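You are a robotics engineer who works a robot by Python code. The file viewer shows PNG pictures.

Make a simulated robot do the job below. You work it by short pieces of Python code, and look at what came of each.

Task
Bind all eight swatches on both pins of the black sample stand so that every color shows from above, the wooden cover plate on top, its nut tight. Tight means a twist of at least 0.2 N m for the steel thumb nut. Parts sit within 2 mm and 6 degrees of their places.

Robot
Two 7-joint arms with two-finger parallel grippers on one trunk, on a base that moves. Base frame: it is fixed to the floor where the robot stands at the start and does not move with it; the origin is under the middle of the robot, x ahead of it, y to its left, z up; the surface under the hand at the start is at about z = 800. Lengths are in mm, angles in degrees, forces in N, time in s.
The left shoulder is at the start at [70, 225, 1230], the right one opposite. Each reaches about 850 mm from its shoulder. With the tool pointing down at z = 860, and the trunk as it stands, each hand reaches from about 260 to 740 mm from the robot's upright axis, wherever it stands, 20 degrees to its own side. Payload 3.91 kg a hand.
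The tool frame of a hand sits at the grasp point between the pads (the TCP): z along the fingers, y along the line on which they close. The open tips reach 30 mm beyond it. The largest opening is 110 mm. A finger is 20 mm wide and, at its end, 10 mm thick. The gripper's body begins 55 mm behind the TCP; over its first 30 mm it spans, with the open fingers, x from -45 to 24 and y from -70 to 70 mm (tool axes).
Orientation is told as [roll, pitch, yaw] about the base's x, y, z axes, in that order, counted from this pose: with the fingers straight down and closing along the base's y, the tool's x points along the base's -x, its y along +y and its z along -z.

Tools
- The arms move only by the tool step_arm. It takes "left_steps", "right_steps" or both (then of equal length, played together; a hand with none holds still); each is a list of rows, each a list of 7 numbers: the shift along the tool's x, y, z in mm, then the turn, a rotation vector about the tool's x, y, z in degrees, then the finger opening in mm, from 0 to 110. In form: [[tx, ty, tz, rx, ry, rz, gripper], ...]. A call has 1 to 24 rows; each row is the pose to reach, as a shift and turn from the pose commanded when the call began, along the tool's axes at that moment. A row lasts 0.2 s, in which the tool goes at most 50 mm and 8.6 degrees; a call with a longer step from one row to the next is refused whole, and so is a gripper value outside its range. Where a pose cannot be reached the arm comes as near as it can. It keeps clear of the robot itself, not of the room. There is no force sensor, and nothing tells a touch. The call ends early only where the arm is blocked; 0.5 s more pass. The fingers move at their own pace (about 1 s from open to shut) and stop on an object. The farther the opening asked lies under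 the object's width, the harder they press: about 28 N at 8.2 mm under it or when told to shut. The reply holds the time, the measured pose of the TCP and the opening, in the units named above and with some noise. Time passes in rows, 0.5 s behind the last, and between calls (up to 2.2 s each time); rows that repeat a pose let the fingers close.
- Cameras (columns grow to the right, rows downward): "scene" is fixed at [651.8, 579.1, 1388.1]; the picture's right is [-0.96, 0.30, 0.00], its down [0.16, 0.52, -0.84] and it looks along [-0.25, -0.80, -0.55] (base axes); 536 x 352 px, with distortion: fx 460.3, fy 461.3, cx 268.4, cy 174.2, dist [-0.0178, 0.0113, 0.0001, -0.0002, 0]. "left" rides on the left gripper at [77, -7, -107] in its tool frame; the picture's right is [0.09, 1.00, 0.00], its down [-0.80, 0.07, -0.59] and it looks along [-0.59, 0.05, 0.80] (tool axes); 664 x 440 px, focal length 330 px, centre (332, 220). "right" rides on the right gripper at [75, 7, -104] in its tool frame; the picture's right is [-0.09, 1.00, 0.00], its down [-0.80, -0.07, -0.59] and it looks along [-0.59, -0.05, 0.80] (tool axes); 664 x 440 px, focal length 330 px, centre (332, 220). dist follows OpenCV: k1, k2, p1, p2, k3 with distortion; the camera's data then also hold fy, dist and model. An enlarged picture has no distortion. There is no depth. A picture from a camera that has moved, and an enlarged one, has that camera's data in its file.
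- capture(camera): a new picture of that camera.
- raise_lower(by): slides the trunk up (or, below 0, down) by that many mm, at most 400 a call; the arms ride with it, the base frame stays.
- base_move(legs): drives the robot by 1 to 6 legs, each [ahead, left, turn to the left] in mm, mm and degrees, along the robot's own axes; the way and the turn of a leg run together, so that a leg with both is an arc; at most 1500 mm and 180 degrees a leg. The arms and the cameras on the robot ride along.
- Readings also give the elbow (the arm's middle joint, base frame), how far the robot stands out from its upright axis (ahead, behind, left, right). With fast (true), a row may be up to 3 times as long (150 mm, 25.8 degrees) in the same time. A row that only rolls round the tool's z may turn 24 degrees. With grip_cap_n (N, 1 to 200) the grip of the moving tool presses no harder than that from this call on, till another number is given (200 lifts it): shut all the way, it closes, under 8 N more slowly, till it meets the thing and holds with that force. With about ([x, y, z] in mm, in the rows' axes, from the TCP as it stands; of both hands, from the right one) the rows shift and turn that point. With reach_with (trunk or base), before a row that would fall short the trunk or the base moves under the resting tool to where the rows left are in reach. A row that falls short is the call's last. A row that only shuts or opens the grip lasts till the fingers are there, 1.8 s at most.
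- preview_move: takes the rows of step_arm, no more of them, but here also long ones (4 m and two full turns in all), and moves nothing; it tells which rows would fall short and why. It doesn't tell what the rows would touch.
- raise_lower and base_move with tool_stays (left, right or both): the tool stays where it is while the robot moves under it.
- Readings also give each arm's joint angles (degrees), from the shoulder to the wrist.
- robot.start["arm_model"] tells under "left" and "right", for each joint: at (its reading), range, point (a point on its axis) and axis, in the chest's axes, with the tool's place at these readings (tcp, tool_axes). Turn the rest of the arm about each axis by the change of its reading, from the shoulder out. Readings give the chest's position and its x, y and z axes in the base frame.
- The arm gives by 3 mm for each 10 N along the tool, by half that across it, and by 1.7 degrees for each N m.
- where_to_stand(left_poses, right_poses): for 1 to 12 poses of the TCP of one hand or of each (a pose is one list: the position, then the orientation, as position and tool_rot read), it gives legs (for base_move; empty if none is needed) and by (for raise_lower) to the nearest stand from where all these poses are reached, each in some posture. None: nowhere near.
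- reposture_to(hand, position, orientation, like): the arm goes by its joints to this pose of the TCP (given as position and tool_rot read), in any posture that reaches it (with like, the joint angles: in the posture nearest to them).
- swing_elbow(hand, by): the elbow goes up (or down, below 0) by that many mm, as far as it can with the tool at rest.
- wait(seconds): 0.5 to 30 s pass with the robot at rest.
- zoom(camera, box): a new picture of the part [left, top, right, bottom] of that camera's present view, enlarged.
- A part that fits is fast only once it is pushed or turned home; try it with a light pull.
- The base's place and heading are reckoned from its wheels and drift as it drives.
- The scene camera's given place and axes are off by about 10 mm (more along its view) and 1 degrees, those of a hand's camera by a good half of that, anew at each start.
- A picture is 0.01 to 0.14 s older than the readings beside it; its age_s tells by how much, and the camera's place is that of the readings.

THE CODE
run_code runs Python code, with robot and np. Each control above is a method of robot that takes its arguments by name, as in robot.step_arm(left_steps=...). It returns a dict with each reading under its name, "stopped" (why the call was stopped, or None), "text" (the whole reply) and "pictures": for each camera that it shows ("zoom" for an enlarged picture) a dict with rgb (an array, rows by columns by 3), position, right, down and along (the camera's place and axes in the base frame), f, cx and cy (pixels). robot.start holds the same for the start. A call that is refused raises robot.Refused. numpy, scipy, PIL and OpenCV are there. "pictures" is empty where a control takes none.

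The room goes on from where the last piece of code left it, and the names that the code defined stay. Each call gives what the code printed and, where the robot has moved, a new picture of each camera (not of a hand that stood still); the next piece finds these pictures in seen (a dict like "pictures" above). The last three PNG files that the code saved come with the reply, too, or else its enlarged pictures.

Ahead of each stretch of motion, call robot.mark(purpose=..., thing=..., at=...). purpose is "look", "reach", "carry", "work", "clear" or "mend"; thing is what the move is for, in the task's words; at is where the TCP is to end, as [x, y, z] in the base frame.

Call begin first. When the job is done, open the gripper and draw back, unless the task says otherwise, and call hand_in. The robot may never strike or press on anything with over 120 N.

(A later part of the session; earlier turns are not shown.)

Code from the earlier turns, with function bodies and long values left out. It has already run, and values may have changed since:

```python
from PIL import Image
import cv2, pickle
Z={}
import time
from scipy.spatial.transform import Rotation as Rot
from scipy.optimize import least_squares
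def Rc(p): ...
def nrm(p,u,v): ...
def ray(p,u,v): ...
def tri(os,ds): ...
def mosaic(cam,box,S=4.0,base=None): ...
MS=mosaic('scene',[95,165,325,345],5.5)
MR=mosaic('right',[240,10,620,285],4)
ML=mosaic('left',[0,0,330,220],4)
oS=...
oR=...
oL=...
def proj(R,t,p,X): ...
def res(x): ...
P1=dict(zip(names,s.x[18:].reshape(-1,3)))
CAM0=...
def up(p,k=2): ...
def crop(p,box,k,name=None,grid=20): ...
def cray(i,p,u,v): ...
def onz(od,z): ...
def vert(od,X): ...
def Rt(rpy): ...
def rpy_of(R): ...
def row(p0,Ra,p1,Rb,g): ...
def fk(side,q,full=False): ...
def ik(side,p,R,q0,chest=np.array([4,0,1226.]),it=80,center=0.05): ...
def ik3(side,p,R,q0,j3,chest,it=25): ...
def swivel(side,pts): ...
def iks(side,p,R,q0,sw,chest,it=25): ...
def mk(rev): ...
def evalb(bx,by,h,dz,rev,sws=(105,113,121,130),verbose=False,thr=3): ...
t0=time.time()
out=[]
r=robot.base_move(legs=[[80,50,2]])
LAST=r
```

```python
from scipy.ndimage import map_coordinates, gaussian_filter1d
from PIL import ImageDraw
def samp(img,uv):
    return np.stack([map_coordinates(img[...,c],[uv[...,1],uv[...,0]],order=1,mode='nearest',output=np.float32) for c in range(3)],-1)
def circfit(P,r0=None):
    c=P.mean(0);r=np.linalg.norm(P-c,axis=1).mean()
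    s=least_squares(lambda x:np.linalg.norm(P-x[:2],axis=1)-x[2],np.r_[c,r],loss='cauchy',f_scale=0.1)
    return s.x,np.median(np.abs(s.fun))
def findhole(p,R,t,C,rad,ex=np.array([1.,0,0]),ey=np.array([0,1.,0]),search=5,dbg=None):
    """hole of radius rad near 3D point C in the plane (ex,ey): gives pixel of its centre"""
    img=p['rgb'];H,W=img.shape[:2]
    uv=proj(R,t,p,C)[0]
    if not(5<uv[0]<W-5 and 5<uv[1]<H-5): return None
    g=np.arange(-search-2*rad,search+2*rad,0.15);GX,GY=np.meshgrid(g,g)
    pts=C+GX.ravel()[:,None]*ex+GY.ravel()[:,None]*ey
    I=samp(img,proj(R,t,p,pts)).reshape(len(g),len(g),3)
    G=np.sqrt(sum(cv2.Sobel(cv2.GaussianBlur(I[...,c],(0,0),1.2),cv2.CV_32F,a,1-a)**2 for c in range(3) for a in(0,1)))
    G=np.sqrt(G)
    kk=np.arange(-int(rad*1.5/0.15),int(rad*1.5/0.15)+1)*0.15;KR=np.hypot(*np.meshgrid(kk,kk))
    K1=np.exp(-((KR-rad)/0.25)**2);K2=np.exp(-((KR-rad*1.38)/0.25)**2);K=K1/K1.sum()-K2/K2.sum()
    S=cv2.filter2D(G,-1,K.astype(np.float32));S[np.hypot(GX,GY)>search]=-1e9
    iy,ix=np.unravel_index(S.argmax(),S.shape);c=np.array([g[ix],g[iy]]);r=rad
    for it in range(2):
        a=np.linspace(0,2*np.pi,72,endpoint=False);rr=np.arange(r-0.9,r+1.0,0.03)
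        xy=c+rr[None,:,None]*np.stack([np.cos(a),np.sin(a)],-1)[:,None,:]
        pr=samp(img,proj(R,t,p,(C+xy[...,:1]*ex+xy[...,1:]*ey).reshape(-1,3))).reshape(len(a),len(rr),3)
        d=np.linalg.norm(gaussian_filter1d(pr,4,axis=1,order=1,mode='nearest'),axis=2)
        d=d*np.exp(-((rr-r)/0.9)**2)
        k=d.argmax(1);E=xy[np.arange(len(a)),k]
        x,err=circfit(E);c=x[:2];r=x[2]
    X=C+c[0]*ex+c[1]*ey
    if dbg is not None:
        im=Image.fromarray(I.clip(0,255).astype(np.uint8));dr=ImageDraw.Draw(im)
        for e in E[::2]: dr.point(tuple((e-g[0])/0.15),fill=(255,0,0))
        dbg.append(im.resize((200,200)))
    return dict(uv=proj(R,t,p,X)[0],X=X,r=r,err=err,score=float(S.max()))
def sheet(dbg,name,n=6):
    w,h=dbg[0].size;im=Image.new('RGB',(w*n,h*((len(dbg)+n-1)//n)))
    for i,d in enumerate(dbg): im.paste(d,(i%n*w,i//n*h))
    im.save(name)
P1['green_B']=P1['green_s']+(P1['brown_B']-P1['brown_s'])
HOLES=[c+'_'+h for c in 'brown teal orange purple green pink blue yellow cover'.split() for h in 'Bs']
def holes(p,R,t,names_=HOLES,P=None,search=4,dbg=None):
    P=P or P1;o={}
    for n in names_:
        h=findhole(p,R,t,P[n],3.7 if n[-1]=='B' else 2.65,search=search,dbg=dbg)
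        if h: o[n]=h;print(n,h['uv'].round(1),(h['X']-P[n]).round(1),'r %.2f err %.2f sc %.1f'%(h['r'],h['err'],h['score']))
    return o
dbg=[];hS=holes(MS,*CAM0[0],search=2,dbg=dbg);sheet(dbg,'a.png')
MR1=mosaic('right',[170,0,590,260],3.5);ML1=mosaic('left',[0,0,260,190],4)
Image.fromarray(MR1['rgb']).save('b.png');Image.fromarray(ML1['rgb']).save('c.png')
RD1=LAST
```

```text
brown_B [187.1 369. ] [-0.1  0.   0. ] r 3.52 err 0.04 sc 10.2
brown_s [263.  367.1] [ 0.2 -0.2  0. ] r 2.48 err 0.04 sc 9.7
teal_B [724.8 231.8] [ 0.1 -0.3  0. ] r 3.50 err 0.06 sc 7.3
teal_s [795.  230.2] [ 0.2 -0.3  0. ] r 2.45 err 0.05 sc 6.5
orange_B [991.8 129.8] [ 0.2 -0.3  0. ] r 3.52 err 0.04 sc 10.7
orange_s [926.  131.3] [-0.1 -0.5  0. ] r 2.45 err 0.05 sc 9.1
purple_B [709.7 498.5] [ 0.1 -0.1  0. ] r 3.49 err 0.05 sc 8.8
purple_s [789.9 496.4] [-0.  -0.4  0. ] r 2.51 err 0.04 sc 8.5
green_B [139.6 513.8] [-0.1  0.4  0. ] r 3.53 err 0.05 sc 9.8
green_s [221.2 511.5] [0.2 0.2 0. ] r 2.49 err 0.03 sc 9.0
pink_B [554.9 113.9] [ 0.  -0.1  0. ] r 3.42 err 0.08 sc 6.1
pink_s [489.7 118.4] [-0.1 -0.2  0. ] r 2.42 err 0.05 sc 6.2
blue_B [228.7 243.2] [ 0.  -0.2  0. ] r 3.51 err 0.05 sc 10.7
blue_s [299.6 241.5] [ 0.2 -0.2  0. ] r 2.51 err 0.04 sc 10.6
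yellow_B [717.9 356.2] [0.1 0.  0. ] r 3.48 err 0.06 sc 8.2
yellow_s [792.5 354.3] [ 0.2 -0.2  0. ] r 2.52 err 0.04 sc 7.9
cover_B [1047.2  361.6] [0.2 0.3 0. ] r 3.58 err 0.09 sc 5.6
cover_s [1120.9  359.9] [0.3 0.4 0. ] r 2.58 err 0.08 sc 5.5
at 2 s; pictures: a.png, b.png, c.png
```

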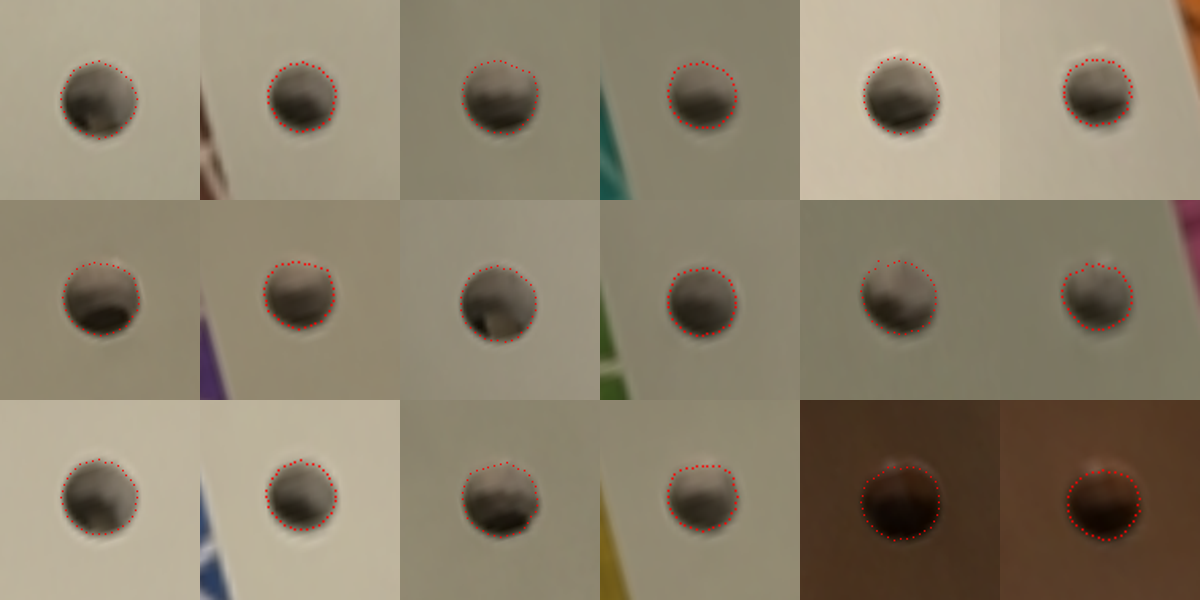

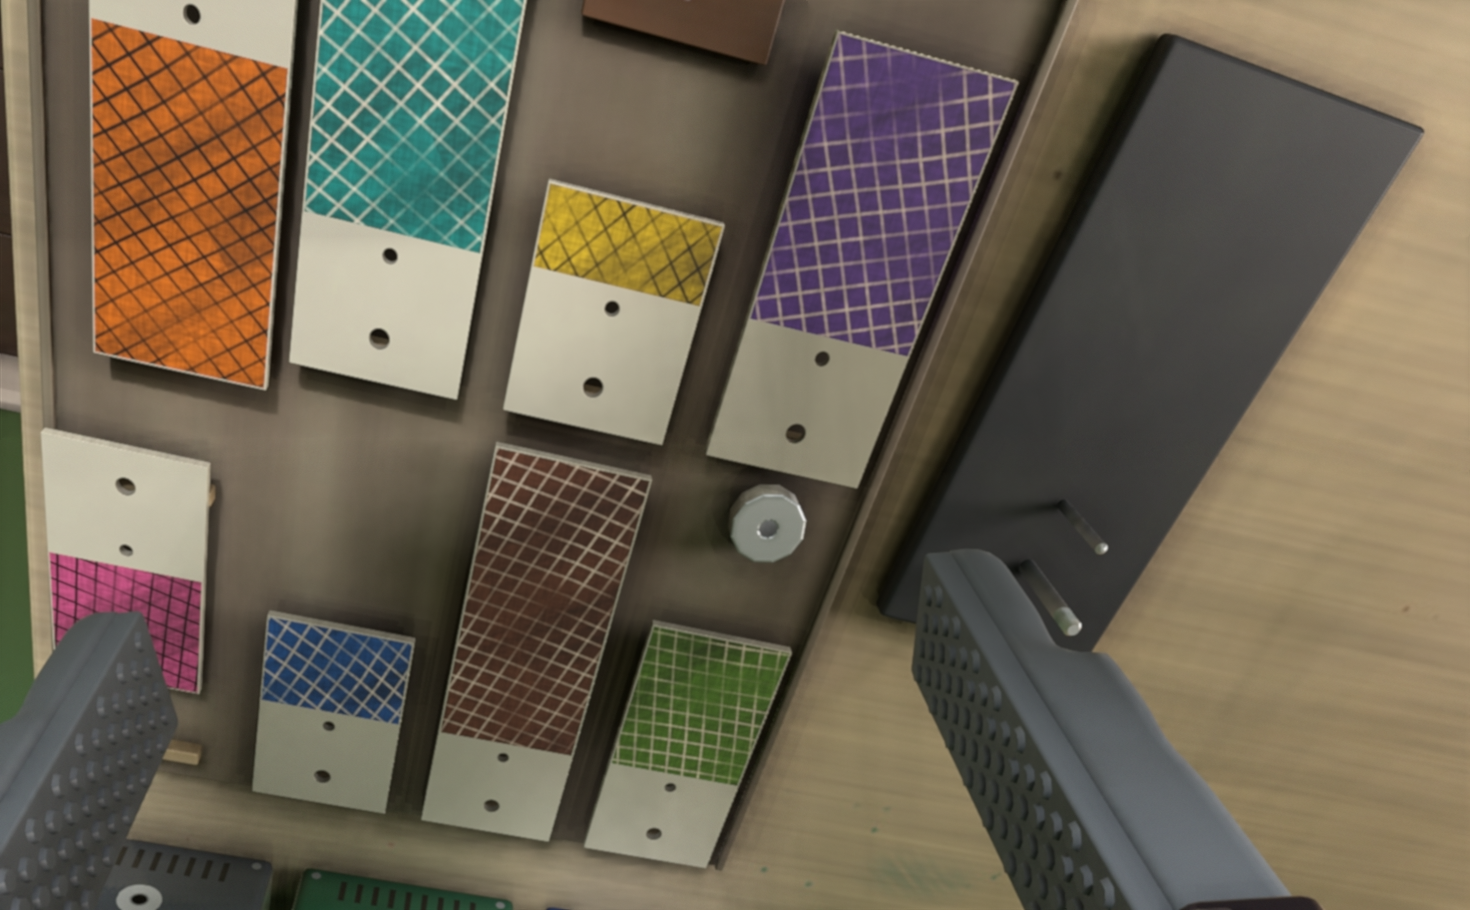

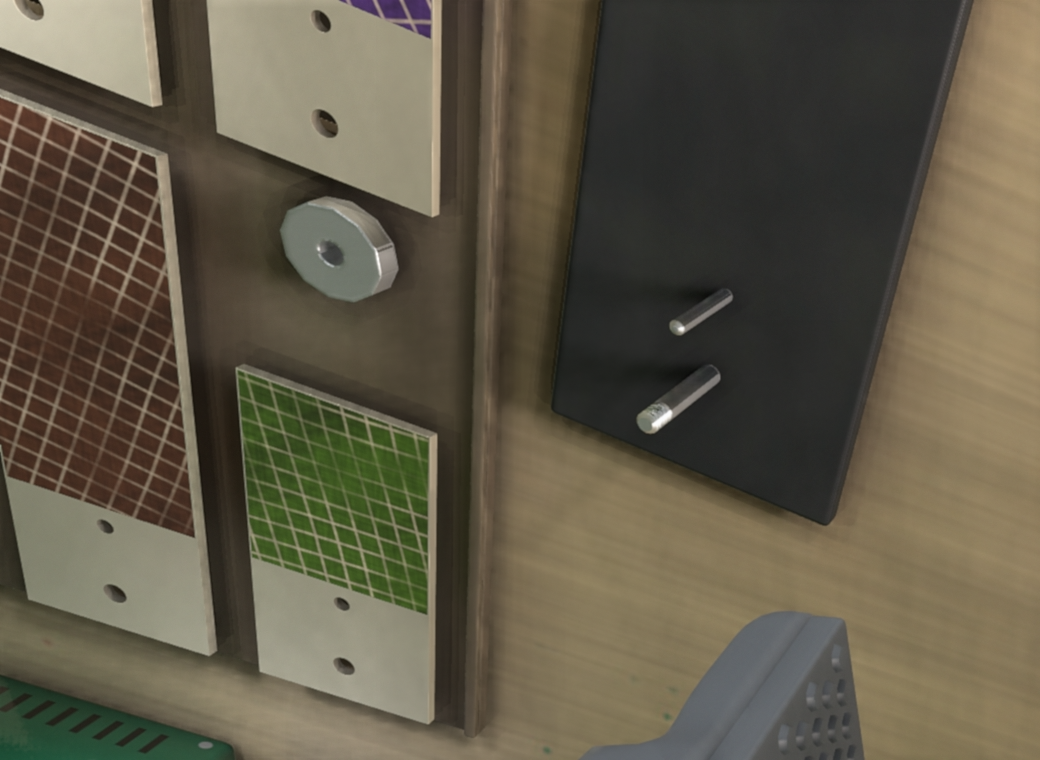

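```python
from scipy.spatial.transform import Slerp
CMD=dict(p=np.array(RD1['right_position']),R=Rt([0,0,2.1]),g=110.)
LOG=[]
def Ry(yaw): return Rt([0,0,yaw])
def path(wps,vmax=42,wmax=8.3,ramp=2.0,blend=15,n=None):
    """wps: list of (p,R,g). Rounded corners, eased start and stop; gives list of (p,R,g)"""
    W=[(CMD['p'],CMD['R'],CMD['g'])]+[(np.array(p,float),R,g) for p,R,g in wps]
    P=[];Q=[];G=[]
    for (p0,Ra,g0),(p1,Rb,g1) in zip(W[:-1],W[1:]):
        rv=Rot.from_matrix(Rb@Ra.T).as_rotvec();L=max(np.linalg.norm(p1-p0),np.degrees(np.linalg.norm(rv))*vmax/wmax,1e-3)
        k=max(2,int(L/0.5))
        for s in np.arange(k)/k:
            P.append(p0+(p1-p0)*s);Q.append(Rot.from_rotvec(rv*s).as_matrix()@Ra);G.append(g0+(g1-g0)*s)
    P.append(W[-1][0]);Q.append(W[-1][1]);G.append(W[-1][2]);P=np.array(P)
    if len(W)>2 and blend:
        m=min(int(blend/0.5*3),len(P)-2);Pp=np.r_[2*P[0]-P[m:0:-1],P,2*P[-1]-P[-2:-m-2:-1]]
        P2=gaussian_filter1d(Pp,m/3.01,axis=0,truncate=3)[m:-m];P2[0]=P[0];P2[-1]=P[-1];P=P2
    T=(len(P)-1)*0.5
    N=n or int(np.ceil(T/vmax+ramp))
    tt=np.linspace(0,N,2001);v=np.minimum(1,np.minimum(tt,N-tt)/max(min(ramp,N/2),1e-6));s=np.cumsum(v);s/=s[-1]
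    idx=np.round(np.interp(np.arange(1,N+1),tt,s)*(len(P)-1)).astype(int)
    return [(P[i],Q[i],G[i]) for i in idx]
def torows(poses):
    rows=[];prev=np.zeros(3)
    for p,R,g in poses:
        r=row(CMD['p'],CMD['R'],p,R,g);rv=np.array(r[3:6]);a=np.linalg.norm(rv)
        if a>90:
            alt=rv*(a-360)/a
            if np.linalg.norm(alt-prev)<np.linalg.norm(rv-prev): r[3:6]=map(float,alt)
        prev=np.array(r[3:6]);rows.append(r)
    return rows
def run(poses,preview=False,**kw):
    global LAST
    rows=torows(poses)
    if preview:
        t=robot.preview_move(right_steps=rows)['text'];print(len(rows),'rows:',t);return 'every row is in reach' in t
    r=robot.step_arm(right_steps=rows,**kw);LAST=r
    CMD.update(p=np.array(poses[-1][0]),R=poses[-1][1],g=poses[-1][2])
    LOG.append(dict(cmd=dict(CMD),r={k:v for k,v in r.items() if k!='pictures'}))
    print('rows',len(rows),'t',r['time_s'],'stopped',r['stopped'],'| pos',r['right_position'],'rot',r['right_tool_rot'],'w',r['right_gripper_width'])
    print('   meas-cmd',np.array(r['right_position'])-CMD['p'],Rot.from_matrix(Rt(r['right_tool_rot'])@CMD['R'].T).as_rotvec(degrees=True),'q',r['right_joint angles'],'chest',r['chest position'])
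    if r['stopped'] or 'short' in r['text']: print(r['text'])
    return r
def u2(yaw): return np.array([np.cos(np.radians(yaw)),np.sin(np.radians(yaw)),0])
g=P1['brown_B']-35*u2(-15.2);g[2]=878
ps=path([(g,Ry(164.8),64)],n=23,ramp=2.5)
if run(ps,preview=True):
    robot.mark(purpose='reach',thing='brown swatch',at=[float(g[0]),float(g[1]),827.])
    run(ps)
```

```text
23 rows: every row is in reach
rows 23 t 7.4 stopped None | pos [680.3, -162.0, 878.8] rot [0.2, -0.1, 164.8] w 64.8
   meas-cmd [-0.03 -0.3   0.8 ] [-0.17  0.15  0.  ] q [99.3, 26.2, -127.6, 67.7, -61.5, 19.7, -28.9] chest [85.8, 51.6, 1230.8]
at 7 s; pictures: scene, right
```

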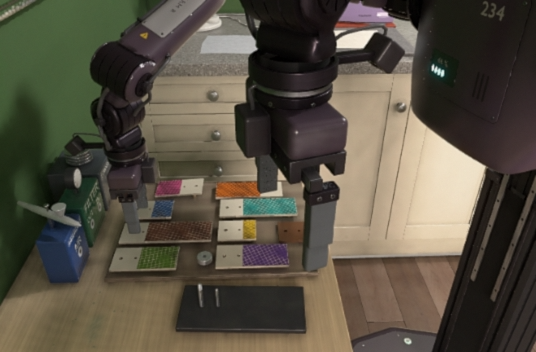

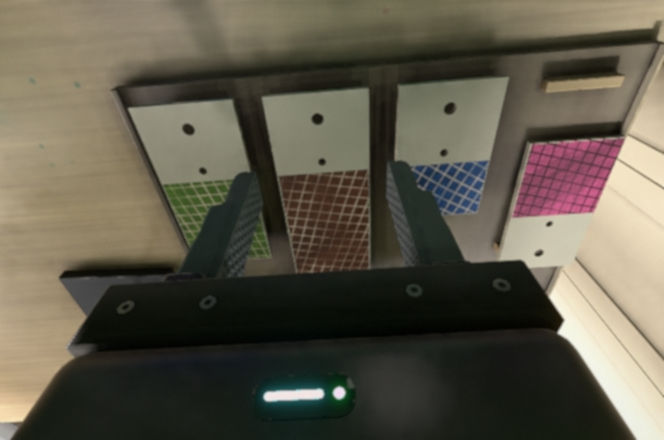

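```python
RD2=LAST
MR2=mosaic('right',[110,60,640,290],3)
Image.fromarray(MR2['rgb']).save('a.png')
MS2=mosaic('scene',[95,170,190,275],5.5);Image.fromarray(MS2['rgb']).resize((1044,1154),Image.BICUBIC).save('b.png')
def toolpose(r,side='right'): return np.array(r[side+'_position']),Rt(r[side+'_tool_rot'])
for rd,m in [(robot.start,MR),(RD1,MR1),(RD2,MR2)]:
    p,R=toolpose(rd);print(R.T@(m['position']-p),(R.T@Rc(m)).ravel().round(4).tolist())
for rd,m in [(robot.start,ML),(RD1,ML1)]:
    p,R=toolpose(rd,'left');print(R.T@(m['position']-p),(R.T@Rc(m)).ravel().round(4).tolist())
```

```text
[  75.8     6.38 -103.89] [-0.0895, -0.8015, -0.5913, 0.996, -0.0719, -0.0533, 0.0002, -0.5937, 0.8047]
[  75.69    5.58 -104.32] [-0.0885, -0.799, -0.5948, 0.9961, -0.0726, -0.0507, -0.0026, -0.5969, 0.8023]
[  75.92    7.77 -104.41] [-0.0878, -0.8016, -0.5914, 0.9961, -0.0698, -0.0532, 0.0014, -0.5938, 0.8046]
[  76.39   -7.13 -106.3 ] [0.0906, -0.8017, -0.5909, 0.9959, 0.0729, 0.0538, -0.0001, -0.5933, 0.805]
[  77.78   -6.66 -105.46] [0.0874, -0.8006, -0.5929, 0.9962, 0.0698, 0.0526, -0.0007, -0.5952, 0.8036]
at 7 s; pictures: a.png, b.png
```

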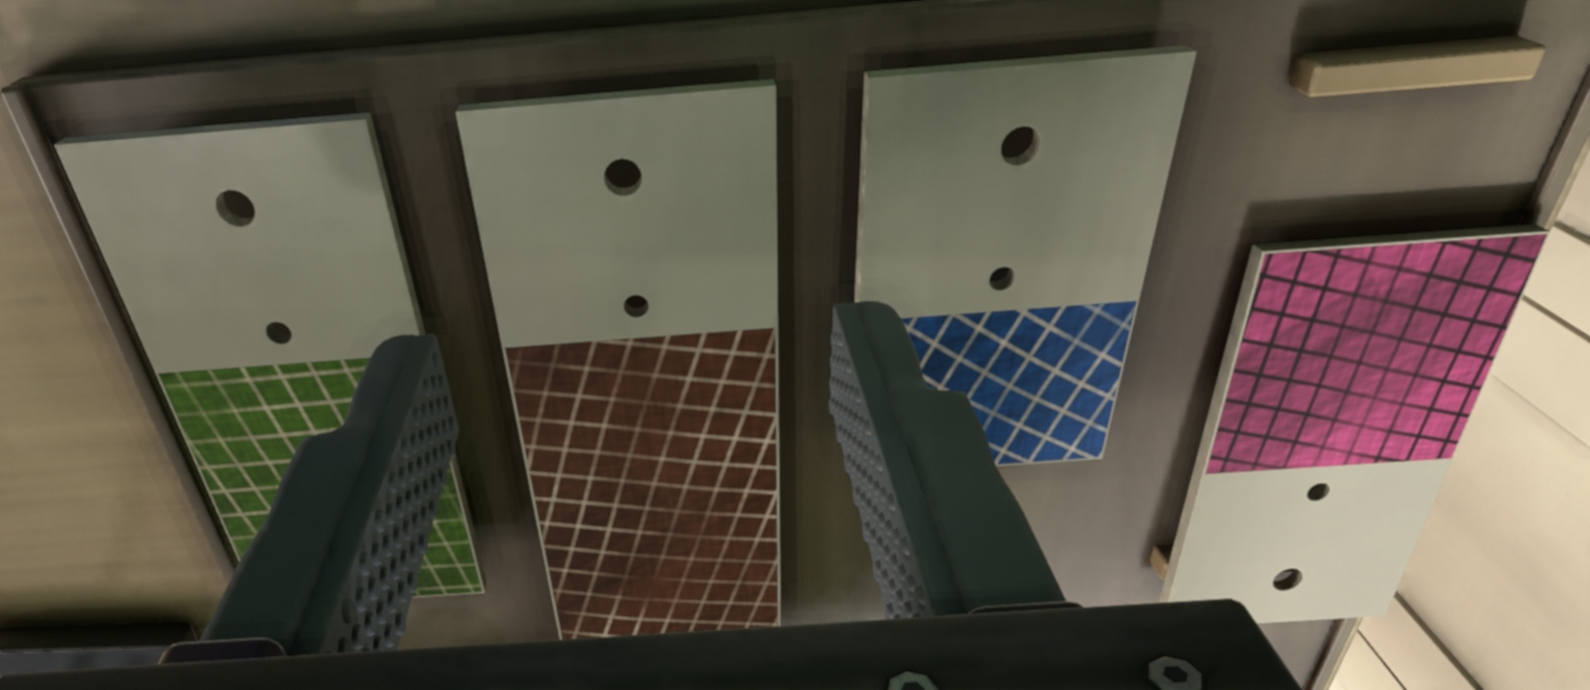

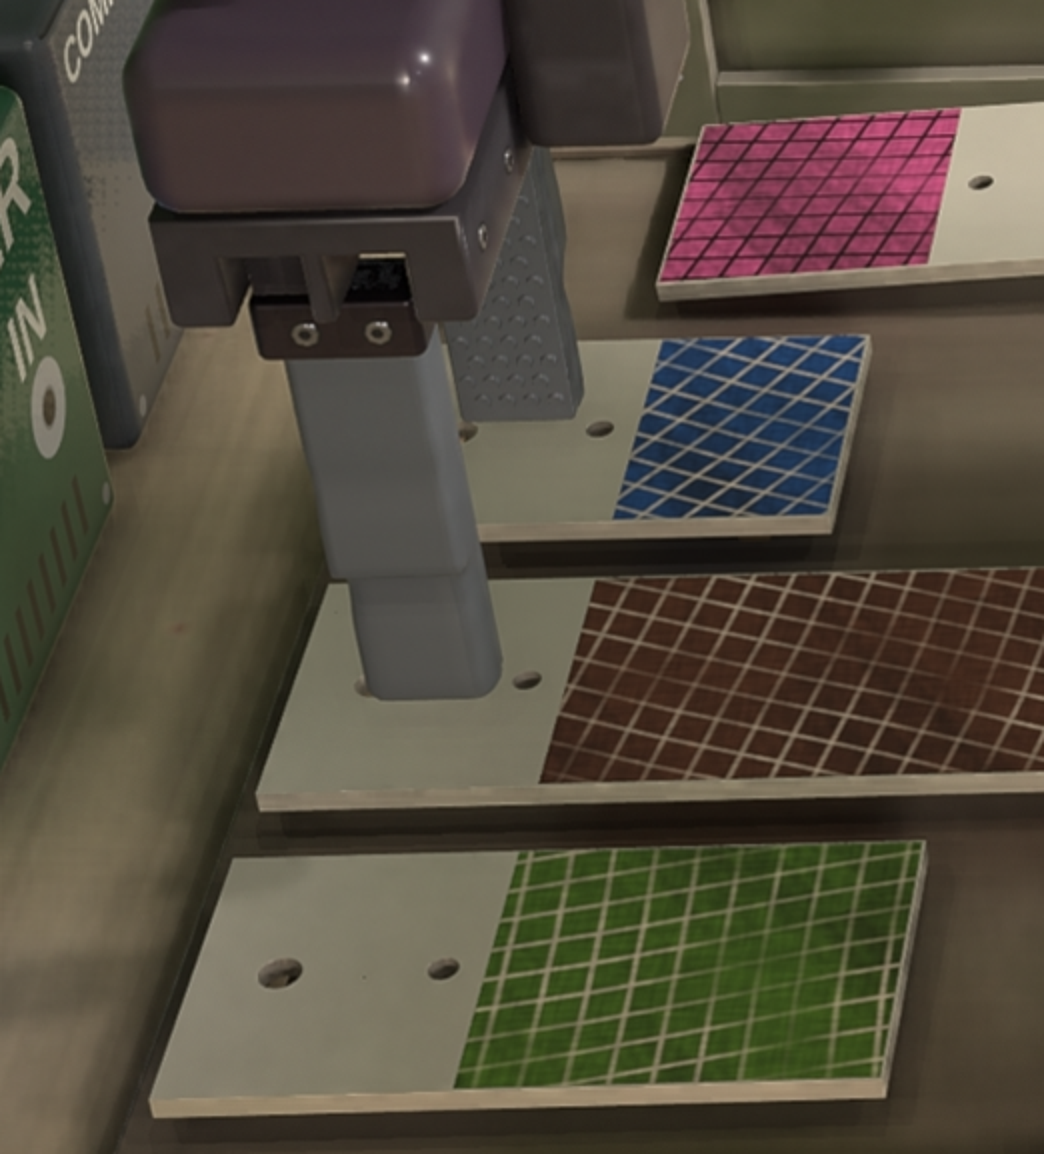

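```python
# first guess of mount errors (camera frame) from the first fit
def corr(m,x):
    R=Rc(m);return R@Rot.from_rotvec(x[3:],degrees=True).as_matrix(), m['position']+R@x[:3]
def uncorr(m,Rt_): 
    R=Rc(m);return np.r_[R.T@(Rt_[1]-m['position']),Rot.from_matrix(R.T@Rt_[0]).as_rotvec(degrees=True)]
HE=dict(scene=uncorr(MS,CAM0[0]),right=uncorr(MR,CAM0[1]),left=uncorr(ML,CAM0[2]))
def pnp(m,o,P,R,t):
    ns=[n for n in o if n in P];X=np.array([P[n] for n in ns]);U=np.array([o[n] for n in ns])
    s=least_squares(lambda x:(proj(R@Rot.from_rotvec(x[3:],degrees=True).as_matrix(),t+x[:3],m,X)-U).ravel(),np.zeros(6))
    return R@Rot.from_rotvec(s.x[3:],degrees=True).as_matrix(),t+s.x[:3]
man={'R1':dict(orange_s=(192,14),teal_s=(390,256),teal_B=(379,339),yellow_s=(612,308),yellow_B=(593,387),purple_s=(822,359),purple_B=(795,433),pink_B=(125,486),pink_s=(126,550),blue_s=(328,726),blue_B=(322,776),brown_s=(503,758),brown_B=(491,806),green_s=(670,788),green_B=(654,833)),
'L1':dict(purple_s=(321,21),purple_B=(325,124),brown_s=(105,526),brown_B=(115,593),green_s=(342,604),green_B=(344,666)),
'R2':dict(green_B=(236,208),green_s=(279,333),brown_B=(623,177),brown_s=(636,306),blue_B=(1020,146),blue_s=(1001,278),pink_s=(1318,492),pink_B=(1287,579))}
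def refine(m,R,t,o,dbg=None,P=None):
    P=P or P1;out={}
    for n,uv in o.items():
        if n not in HOLES: continue
        d=R@np.r_[nrm(m,*uv),1];C=onz((t,d),P[n][2])
        h=findhole(m,R,t,C,3.5 if n[-1]=='B' else 2.5,search=1.2,dbg=dbg)
        if h and h['err']<0.12: out[n]=h['uv']
    return out
dbg=[]
V=[]
for nm,m,o,pre in [('S0',MS,oS,0),('R0',MR,oR,1),('L0',ML,oL,1),('R1',MR1,man['R1'],0),('L1',ML1,man['L1'],0),('R2',MR2,man['R2'],0)]:
    o2=refine(m,*corr(m,HE[m['cam']]),o,dbg if nm in('R1','L1','R2') else None)
    ob={n:(np.array(uv,float),1.2) for n,uv in o.items() if n not in HOLES and 'thi' not in n};ob.update({n:(uv,0.5) for n,uv in o2.items()})
    V.append(dict(name=nm,m=m,o=ob,pre=pre))
sheet(dbg,'a.png',8)
crop(MR2,(360,300,500,470),5,'b.png');crop(MR2,(790,270,930,440),5,'c.png')
```

```text
at 7 s; pictures: a.png, b.png, c.png
```

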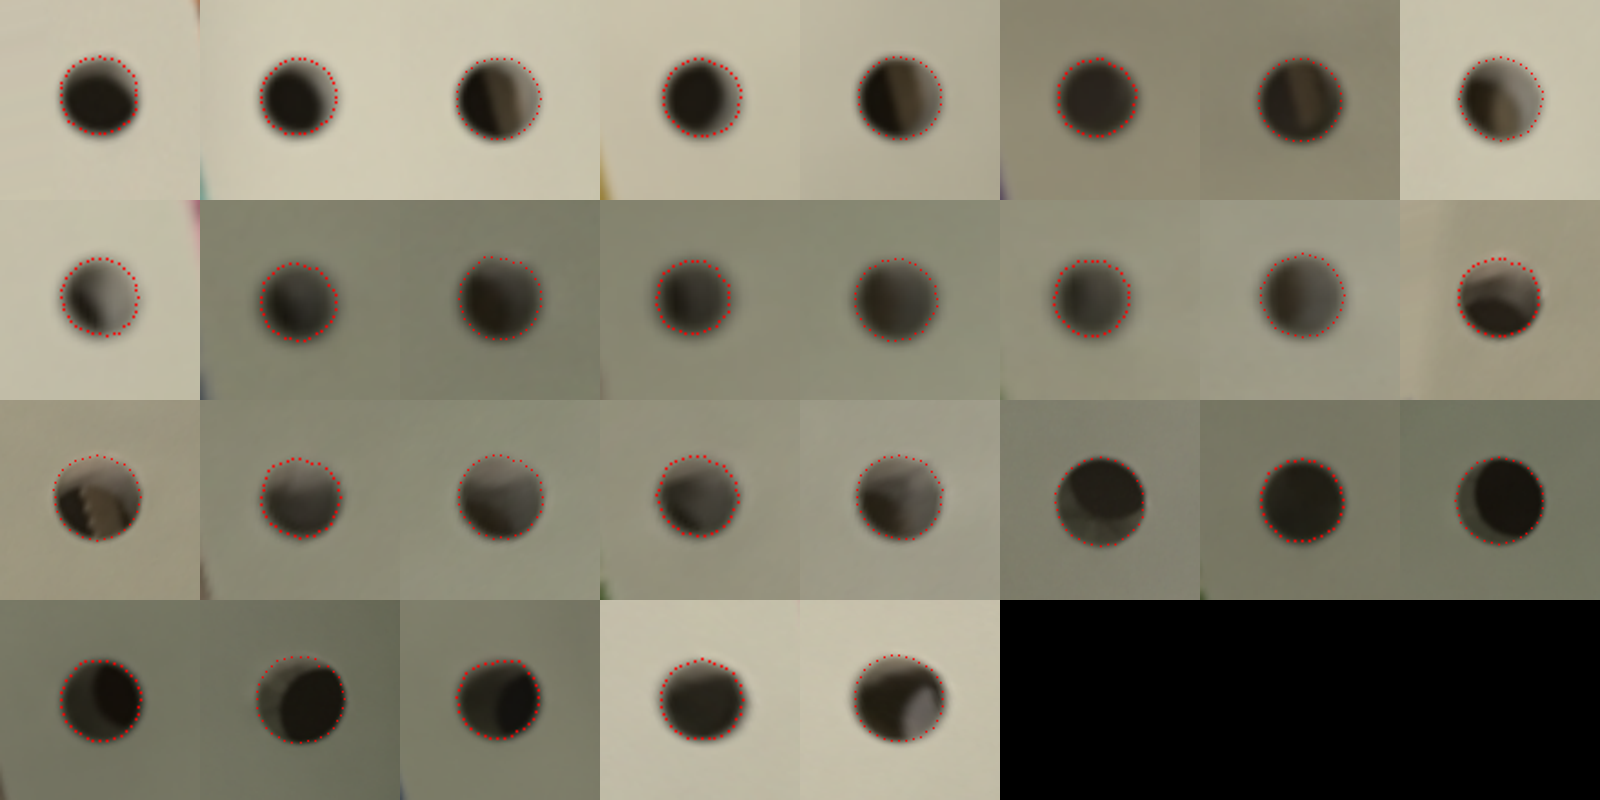

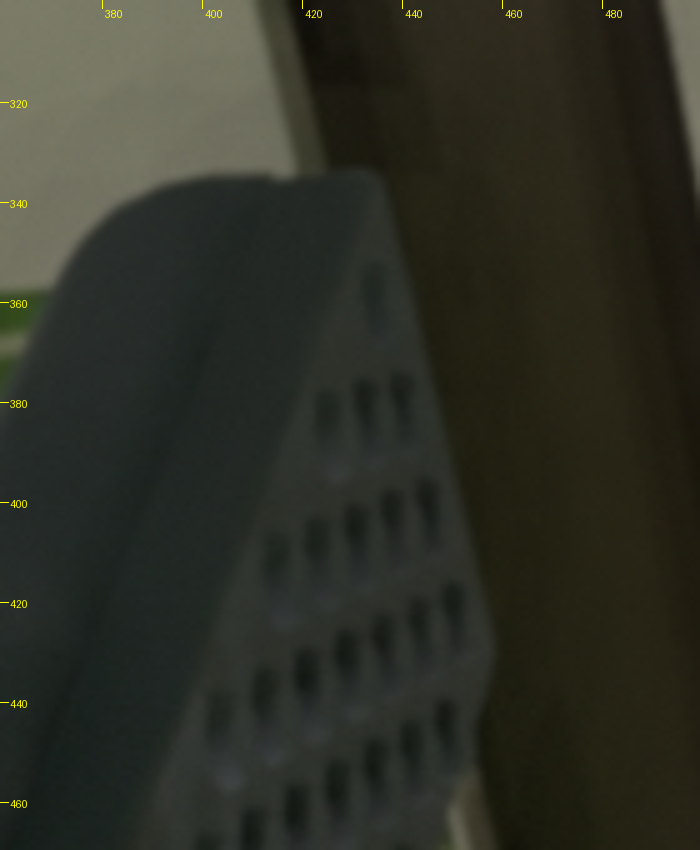

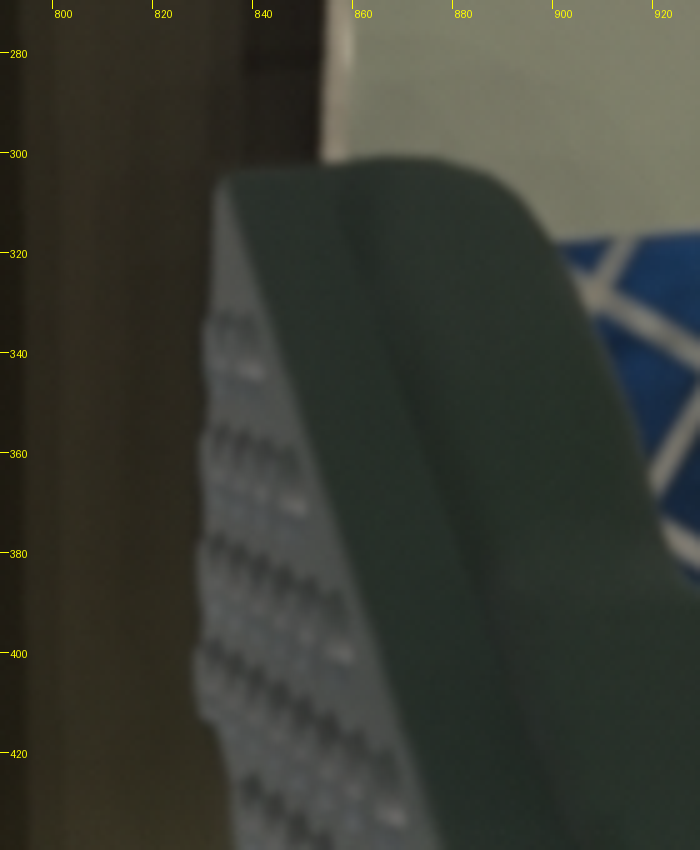

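```python
REL=[]
def addrel(rd,m):
    p,R=toolpose(rd);REL.append((R.T@(m['position']-p),R.T@Rc(m)))
    global MT,MRR
    MT=np.mean([a for a,b in REL]+[np.array([75.3,6.9,-104.2])]*2,0);MRR=Rot.from_matrix([b for a,b in REL]).mean().as_matrix()
for rd,m in [(robot.start,MR),(RD1,MR1),(RD2,MR2)]: addrel(rd,m)
def tool_of(m):
    R=Rc(m)@MRR.T;return m['position']-R@MT,R
V[3]['o'].update({n:(np.array(uv,float),1.2) for n,uv in dict(nut=(768,527),teal_HR=(290,361),teal_HL=(457,398),yellow_HR=(504,409),yellow_HL=(663,444),purple_HR=(707,454),purple_HL=(857,487),blue_HR=(253,791),blue_HL=(385,812),brown_HR=(422,820),brown_HL=(549,841),green_HR=(585,848),green_HL=(707,866),orange_CR=(94,352),orange_CL=(266,388)).items()})
V[5]['o'].update({n:(np.array(uv,float),1.5) for n,uv in dict(green_HL=(55,148),green_HR=(368,121),brown_HL=(457,112),brown_HR=(776,85),blue_HL=(867,77),blue_HR=(1195,51),pink_CL=(1262,252),pink_CR=(1547,235),green_CR=(483,592),blue_CR=(1103,458)).items()})
V[4]['o']['nut']=(np.array([330,254.]),1.5)
from scipy.sparse import lil_matrix
def BA(V,Pinit,extra=None,verbose=True):
    cnt={}
    for v in V:
        for n in v['o']: cnt[n]=cnt.get(n,0)+1
    ns=sorted(n for n in cnt if cnt[n]>1);ix={n:i for i,n in enumerate(ns)}
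    X0=np.array([Pinit[n] if n in Pinit else tri(*zip(*[(v['m']['position'],ray(v['m'],*v['o'][n][0])) for v in V if n in v['o']]))[0] for n in ns])
    cams=['scene','right','left'];nv=len(V);o1=21;o2=o1+6*nv
    flat=[ix[n] for n in ns if n.split('_')[0] in('teal','yellow','purple','brown','green','blue','orange')]
    pre=[]
    for v in V:
        nn=[n for n in v['o'] if n in ix];pre.append((Rc(v['m']),[ix[n] for n in nn],np.array([v['o'][n][0] for n in nn]),np.array([v['o'][n][1] for n in nn])[:,None]))
    def pose(x,i):
        v=V[i];k=cams.index(v['m']['cam']);h=x[6*k:6*k+6];R0_=pre[i][0];d=x[o1+6*i:o1+6*i+6]
        R=Rot.from_rotvec(d[3:],degrees=True).as_matrix()@R0_@Rot.from_rotvec(h[3:],degrees=True).as_matrix();t=v['m']['position']+R0_@h[:3]+d[:3]
        if v['pre']:
            Rb=Rot.from_euler('z',x[20],degrees=True).as_matrix();R=Rb@R;t=Rb@t+[x[18],x[19],0]
        return R,t
    def res(x):
        X=x[o2:].reshape(-1,3);r=[]
        for i,v in enumerate(V):
            R,t=pose(x,i);_,ii,U,S=pre[i]
            r.append(((proj(R,t,v['m'],X[ii])-U)/S).ravel())
            r.append(x[o1+6*i:o1+6*i+6]/np.array([.3,.3,.3,.05,.05,.05]))
        r+=[x[:6]/[8,8,14,1,1,1],x[6:12]/[4,4,6,.6,.6,.6],x[12:18]/[4,4,6,.6,.6,.6],x[18:21]/[3,3,.3],(X[flat,2]-X[flat,2].mean())/0.2]
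        if extra: r.append(extra(x,X,ix))
        return np.concatenate(r)
    s=least_squares(res,np.r_[HE['scene'],HE['right'],HE['left'],np.zeros(3+6*nv),X0.ravel()],loss='soft_l1',f_scale=2,x_scale='jac',max_nfev=30)
    C=np.linalg.inv(s.jac.T@s.jac);sd=np.sqrt(np.diag(C))
    if verbose:
        print('rms',np.sqrt(np.mean(s.fun**2)));print(s.x[:18].reshape(3,6),s.x[18:21]);print('sd right',sd[6:12]);print(s.x[o1:o2].reshape(-1,6))
    for k,c in enumerate(cams): HE[c]=s.x[6*k:6*k+6]
    for i,v in enumerate(V): v['pose']=pose(s.x,i)
    return dict(zip(ns,s.x[o2:].reshape(-1,3)))
def camtool(h=None):
    h=HE['right'] if h is None else h
    return MRR@Rot.from_rotvec(h[3:],degrees=True).as_matrix(),MT+MRR@h[:3]
def intool(m,uv,axis,val):
    R,t=camtool();d=R@np.r_[nrm(m,*uv),1];return t+d*(val-t[axis])/d[axis]
P2=BA(V,P1)
for m,uvs in [(MR2,[(435.5,333),(459,431),(833.5,304),(830,404)]),(MR1,[(141,613),(176,718),(926,556),(912,672)])]:
    print([intool(m,uv,2,30).round(1) for uv in uvs])
for n in HOLES+['nut']: print(n,P2[n])
print(camtool()[1])
```

```text
rms 0.4666297515750144
[[-11.13  -6.82  18.81   0.42   0.51   0.12]
 [  2.36  -1.42 -14.35  -0.12   0.94  -0.1 ]
 [ -1.29  -2.81   3.51  -0.57  -0.1   -0.23]] [-0.55  0.01 -0.05]
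sd right [1.17 2.36 3.13 0.09 0.21 0.26]
[[ 0.01 -0.01  0.   -0.    0.   -0.  ]
 [-0.02 -0.17  0.32 -0.05 -0.04  0.03]
 [ 0.02  0.17  0.07  0.01 -0.06 -0.03]
 [ 0.01  0.19 -0.26  0.03  0.04 -0.01]
 [-0.02 -0.18 -0.09 -0.01  0.06  0.03]
 [ 0.01  0.   -0.03 -0.01  0.01 -0.01]]
[array([ 10.7, -31.9,  30. ]), array([ -8.7, -31.9,  30. ]), array([10.5, 33.1, 30. ]), array([-8.6, 32.9, 30. ])]
[array([ 10.3, -54.4,  30. ]), array([ -7.7, -54.5,  30. ]), array([ 9.9, 55.6, 30. ]), array([-8.9, 55.5, 30. ])]
brown_B [ 701.84 -168.22  815.04]
brown_s [ 676.71 -161.36  815.02]
teal_B [ 505.88 -189.44  814.96]
teal_s [ 480.73 -182.58  814.99]
orange_B [ 389.77 -223.02  814.98]
orange_s [ 414.89 -229.91  814.97]
purple_B [544.05 -50.21 814.96]
purple_s [518.88 -43.34 814.97]
green_B [720.91 -98.6  815.1 ]
green_s [695.8  -91.77 815.07]
pink_B [ 552.44 -285.76  814.97]
pink_s [ 577.47 -292.76  813.41]
blue_B [ 682.73 -237.8   814.92]
blue_s [ 657.61 -230.92  814.89]
yellow_B [ 524.94 -119.83  814.94]
yellow_s [ 499.81 -112.96  814.96]
cover_B [413.76 -89.26 808.87]
cover_s [388.66 -82.37 808.87]
nut [578.23 -57.99 817.21]
[  85.03    9.91 -114.89]
at 7 s; pictures: none, as the robot has not moved
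```

```python
FING=[(MR2,[(435.5,333),(459,431),(833.5,304),(830,404)],64.7),(MR1,[(141,613),(176,718),(926,556),(912,672)],110.1)]
def extra(x,X,ix):
    R,t=camtool(x[6:12]);r=[]
    for m,uvs,w in FING:
        Q=[]
        for uv in uvs:
            d=R@np.r_[nrm(m,*uv),1];Q.append(t+d*(29.8-t[2])/d[2])
        Q=np.array(Q);r+=[Q[:,0].mean()/0.8,Q[:,1].mean()/0.25,(Q[2:,1].mean()-Q[:2,1].mean()-w)/0.4,(Q[0,0]-Q[2,0])/0.3]
    return np.array(r)
P2=BA(V,P2,extra)
for m,uvs,w in FING: print([intool(m,uv,2,29.8).round(1) for uv in uvs])
for n in HOLES+['nut']: print(n,P2[n])
print(camtool()[1],tool_of(MR2)[0],rpy_of(tool_of(MR2)[1]))
for c in 'teal brown orange purple green pink blue yellow cover'.split():
    g=lambda a,b: np.linalg.norm(P2[c+'_'+a]-P2[c+'_'+b]) if c+'_'+a in P2 and c+'_'+b in P2 else np.nan
    d=P2[c+'_B']-P2[c+'_s']
    print(c,'L',round(g('HR','CR'),1),round(g('HL','CL'),1),'W',round(g('HR','HL'),1),round(g('CR','CL'),1),'holes',round(g('B','s'),2),'yaw',np.degrees(np.arctan2(d[1],d[0])).round(2))
def vr(i,uv): R,t=V[i]['pose'];d=R@np.r_[nrm(V[i]['m'],*uv),1];return t,d/np.linalg.norm(d)
print('purple bottom',vert(vr(0,(664,570)),P2['purple_HL']),'cover bottom',vert(vr(0,(1168,424)),P2['cover_CL']))
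print('thick tip',tri(*zip(vr(0,(574,652.5)),vr(2,(926,691)),vr(3,(1073,628)),vr(4,(646,423)))))
print('thin tip',tri(*zip(vr(0,(669,681)),vr(1,(1147,791)),vr(2,(951,610)),vr(3,(1103,550)),vr(4,(676,328)))))
print('thick base',tri(*zip(vr(0,(587,772)),vr(2,(959,624)),vr(4,(711,375)))))
print('thin base',tri(*zip(vr(0,(676,773)),vr(2,(978,563)),vr(4,(726,296)))))
print('table',tri(*zip(vr(0,(1004,664)),vr(2,(889,204)),vr(1,(1097,427)),vr(3,(1058,175)))))
```

```text
rms 0.46718851402579903
[[ -9.1   -7.2   20.2    0.44   0.36   0.01]
 [  1.52  -0.68 -14.34  -0.08   1.09  -0.25]
 [ -1.97  -3.32   2.94  -0.53  -0.    -0.37]] [-0.27 -0.16 -0.04]
sd right [0.34 0.5  0.51 0.08 0.08 0.09]
[[ 0.01 -0.01  0.   -0.    0.   -0.  ]
 [-0.03 -0.16  0.25 -0.05 -0.04  0.03]
 [ 0.03  0.16  0.08  0.   -0.06 -0.03]
 [-0.03  0.24 -0.3   0.04  0.05 -0.01]
 [-0.03 -0.17 -0.09 -0.01  0.06  0.03]
 [ 0.05 -0.04  0.05 -0.02  0.01 -0.01]]
[array([ 10. , -32.5,  29.8]), array([ -9.4, -32.5,  29.8]), array([10. , 32.5, 29.8]), array([-9.1, 32.4, 29.8])]
[array([  9.5, -55. ,  29.8]), array([ -8.4, -55. ,  29.8]), array([ 9.5, 55.1, 29.8]), array([-9.3, 55.1, 29.8])]
brown_B [ 701.68 -167.65  815.79]
brown_s [ 676.59 -160.89  815.76]
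teal_B [ 506.16 -189.55  815.71]
teal_s [ 481.02 -182.79  815.74]
orange_B [ 390.34 -223.51  815.73]
orange_s [ 415.43 -230.3   815.72]
purple_B [543.8  -50.36 815.72]
purple_s [518.65 -43.58 815.73]
green_B [720.49 -98.08 815.84]
green_s [695.41 -91.35 815.81]
pink_B [ 552.95 -285.54  815.73]
pink_s [ 577.95 -292.44  814.18]
blue_B [ 682.84 -237.19  815.67]
blue_s [ 657.74 -230.41  815.64]
yellow_B [ 524.95 -119.96  815.69]
yellow_s [ 499.84 -113.19  815.72]
cover_B [413.84 -89.81 809.64]
cover_s [388.74 -83.01 809.65]
nut [577.94 -58.01 817.97]
[  84.5     9.02 -115.33] [ 680.5  -163.05  878.91] [  0.11  -0.02 164.85]
teal L 155.8 154.9 W 56.1 55.5 holes 26.03 yaw -15.05
brown L 169.9 169.8 W 55.8 55.4 holes 25.99 yaw -15.06
orange L 142.2 141.4 W 55.5 55.8 holes 26.0 yaw 164.85
purple L 127.7 127.3 W 55.4 55.3 holes 26.04 yaw -15.08
green L 113.4 113.3 W 56.2 55.3 holes 25.97 yaw -15.02
pink L 99.3 99.8 W 55.1 55.0 holes 25.98 yaw 164.57
blue L 85.7 86.2 W 55.7 56.0 holes 26.0 yaw -15.12
yellow L 71.3 71.5 W 55.9 55.5 holes 26.01 yaw -15.09
cover L 53.5 53.1 W 55.3 55.8 holes 26.0 yaw -15.16
purple bottom [564.11 -27.13 811.67] cover bottom [382.68 -52.77 803.68]
thick tip (array([602.05,  43.4 , 856.52]), [np.float64(0.2907594418474556), np.float64(0.42572841590887867), np.float64(0.33328304690807514), np.float64(0.04115438297891527)])
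thin tip (array([577.45,  51.61, 846.2 ]), [np.float64(0.06744159911948774), np.float64(0.2997603316143779), np.float64(0.22787598971633408), np.float64(0.18447936435906936), np.float64(0.07616937134292719)])
thick base (array([602.17,  43.66, 808.32]), [np.float64(0.10718041513033987), np.float64(0.28361541396472206), np.float64(0.3149522778986879)])
thin base (array([577.65,  52.06, 808.92]), [np.float64(0.05771343453197644), np.float64(0.05946484759005662), np.float64(0.037184785168893966)])
table (array([469.63,  30.27, 797.82]), [np.float64(0.19571167194010236), np.float64(0.1385569986385676), np.float64(0.14323480526741753), np.float64(0.2633959931348826)])
at 7 s; pictures: none, as the robot has not moved
```

```python
def now():
    m=robot.capture(camera='right')['pictures']['right'];return tool_of(m)
def fix():
    """offset between true and commanded pose at present"""
    global OFF,ROFF
    p,R=now();OFF=p-CMD['p'];ROFF=R@CMD['R'].T
    print('true',p,rpy_of(R),'off',OFF,Rot.from_matrix(ROFF).as_rotvec(degrees=True));return p,R
def W(p,R,g): return (np.array(p,float)-OFF,ROFF.T@R,g)
def mark(pu,th,at): robot.mark(purpose=pu,thing=th,at=[round(float(a),1) for a in at])
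fix()
gp=P2['brown_B']-35*u2(-15.08);gp[2]=840.5
mark('reach','brown swatch',gp)
ps=path([W(gp+[0,0,20],Ry(164.92),60.9),W(gp,Ry(164.92),60.9)],vmax=14,ramp=1.5,blend=5)
ps+=[ps[-1][:2]+(44,)]
run(ps);fix()
```

```text
true [ 680.5  -163.05  878.91] [  0.11  -0.02 164.85] off [ 0.17 -1.35  0.91] [-0.1   0.05  0.05]
rows 6 t 9.4 stopped None | pos [667.3, -155.1, 839.9] rot [-0.3, -0.3, 164.8] w 54.8
   meas-cmd [-0.42  2.09  0.31] [ 0.27  0.26 -0.07] q [94.9, 26.7, -127.2, 68.6, -58.0, 16.5, -27.6] chest [85.8, 51.7, 1230.8]
true [ 667.33 -157.46  840.11] [ -0.36  -0.35 164.85] off [-0.38 -0.27  0.52] [ 0.34  0.29 -0.03]
at 9 s; pictures: scene, right
```

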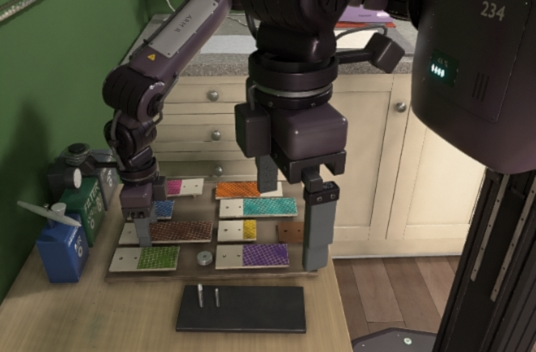

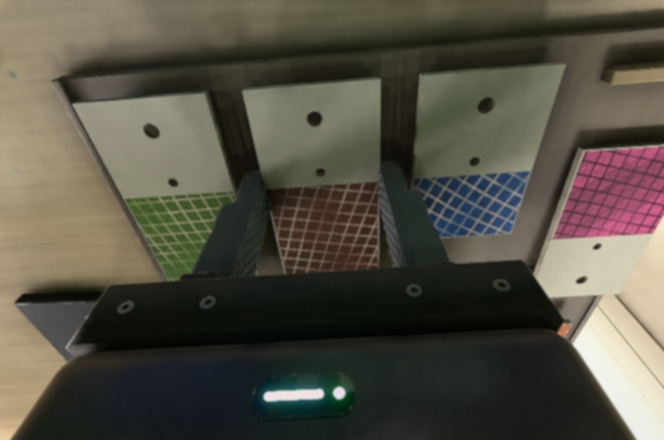

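```python
RD3=LAST
MR3=mosaic('right',[60,50,660,300],2.6);Image.fromarray(MR3['rgb']).save('a.png')
Rr,tr=corr(MR3,HE['right'])
o3={}
for n in ['green_B','green_s','brown_B','brown_s','blue_B','blue_s','pink_B','pink_s']:
    h=findhole(MR3,Rr,tr,P2[n],3.5 if n[-1]=='B' else 2.5,search=3);print(n,h['X']-P2[n],round(h['r'],2),round(h['err'],2));o3[n]=(h['uv'],0.6)
V.append(dict(name='R3',m=MR3,o={k:v for k,v in o3.items() if 'brown' not in k},pre=0))
p,R=tool_of(MR3)
for n in ['brown_B','brown_s']: print(n,R.T@(onz((tr,Rr@np.r_[nrm(MR3,*o3[n][0]),1]),815.75)-p))
```

```text
green_B [-0.15  0.89  0.  ] 3.47 0.01
green_s [-0.12  0.93  0.  ] 2.44 0.01
brown_B [-0.07  1.43  0.  ] 3.41 0.01
brown_s [-0.07  1.38  0.  ] 2.4 0.02
blue_B [0.01 1.08 0.  ] 3.45 0.02
blue_s [-0.    1.04  0.  ] 2.45 0.01
pink_B [-0.23  0.98  0.  ] 3.48 0.07
pink_s [-0.14  1.01  0.  ] 2.45 0.04
brown_B [35.52 -0.35 24.15]
brown_s [ 9.55 -0.26 24.31]
at 9 s; pictures: a.png
```

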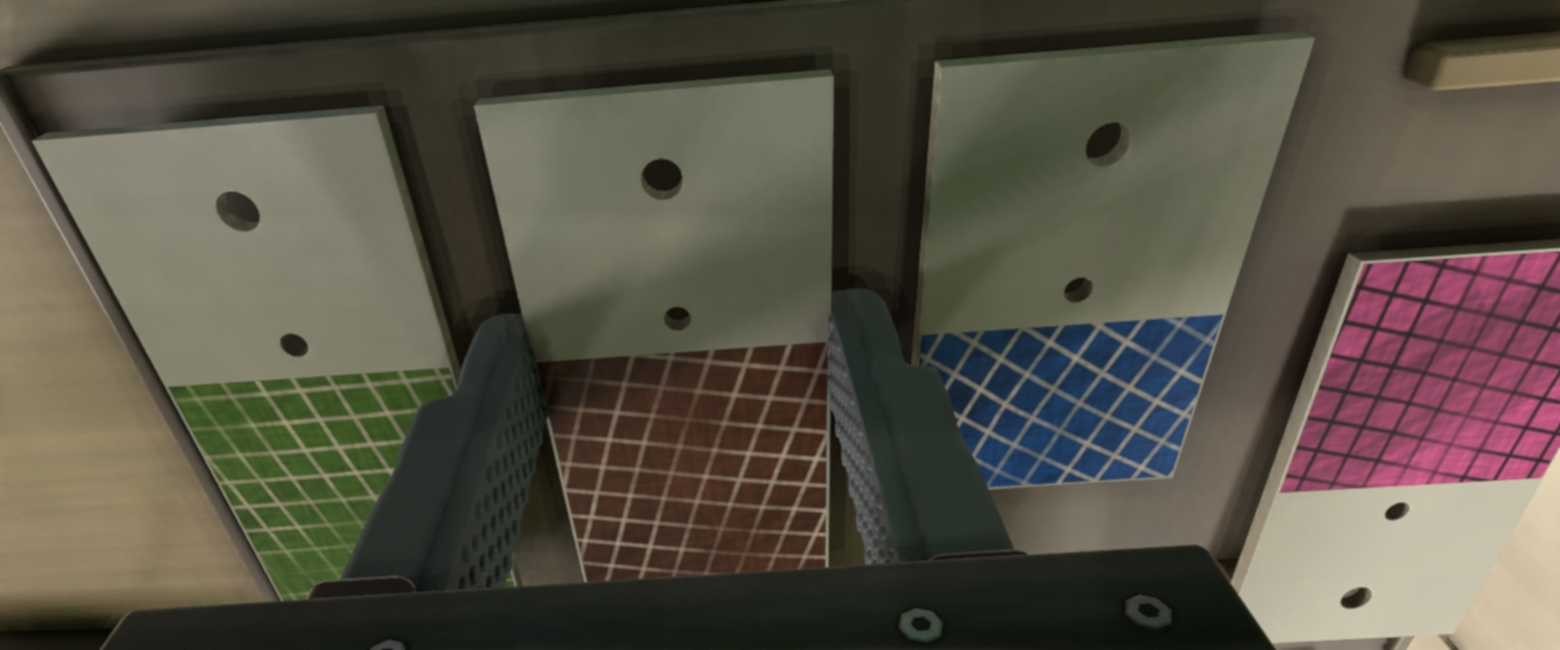

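```python
def tool_from_cam(R,t):
    Rc_,tc=camtool();Rtool=R@Rc_.T;return t-Rtool@tc,Rtool
for v in V:
    if v['m']['cam']!='right': continue
    o={n:u[0] for n,u in v['o'].items() if n in HOLES}
    R,t=pnp(v['m'],o,P2,*corr(v['m'],HE['right']));p,RR=tool_from_cam(R,t);p0_,R0_=tool_of(v['m'])
    e=proj(R,t,v['m'],np.array([P2[n] for n in o]))-np.array(list(o.values()))
    print(v['name'],'vision',p,rpy_of(RR),'reported',p0_,rpy_of(R0_),'rms',e.std().round(2))
def fkbase(r):
    P,RR=fk('right',r['right_joint angles']);A=np.array(r['chest axes']).T
    return np.array(r['chest position'])+A@P,rpy_of(A@RR)
for r in [RD1,RD2,RD3]: print(fkbase(r),r['right_position'],r['right_tool_rot'],r['chest axes'])
```

```text
R0 vision [ 394.35 -201.93 1089.26] [ 0.07  0.03 -0.05] reported [ 394.75 -201.03 1088.98] [ 0.08  0.08 -0.05] rms 0.08
R1 vision [ 481.96 -134.82 1089.44] [0.02 0.2  2.1 ] reported [ 482.05 -135.31 1089.82] [0.01 0.14 2.11] rms 0.09
R2 vision [ 680.56 -163.13  878.96] [  0.12  -0.03 164.83] reported [ 680.5  -163.05  878.91] [  0.11  -0.02 164.85] rms 0.05
R3 vision [ 667.4  -158.38  840.2 ] [ -0.29  -0.11 164.85] reported [ 667.33 -157.46  840.11] [ -0.36  -0.35 164.85] rms 0.1
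(array([ 478.39, -133.07, 1090.93]), array([ 0.05, -0.08,  2.03])) [481.8, -134.4, 1089.5] [-0.1, 0.3, 2.1] [[0.9993, 0.0363, -0.0043], [-0.0363, 0.9993, -0.0001], [0.0042, 0.0002, 1.0]]
(array([ 677.25, -163.35,  881.24]), array([  0.21,   0.13, 164.74])) [680.3, -162.0, 878.8] [0.2, -0.1, 164.8] [[0.9993, 0.036, -0.0047], [-0.036, 0.9994, 0.0001], [0.0047, 0.0001, 1.0]]
(array([ 663.54, -157.66,  841.81]), array([ -0.34,  -0.14, 164.81])) [667.3, -155.1, 839.9] [-0.3, -0.3, 164.8] [[0.9993, 0.036, -0.0047], [-0.036, 0.9994, 0.0], [0.0047, 0.0002, 1.0]]
at 9 s; pictures: none, as the robot has not moved
```

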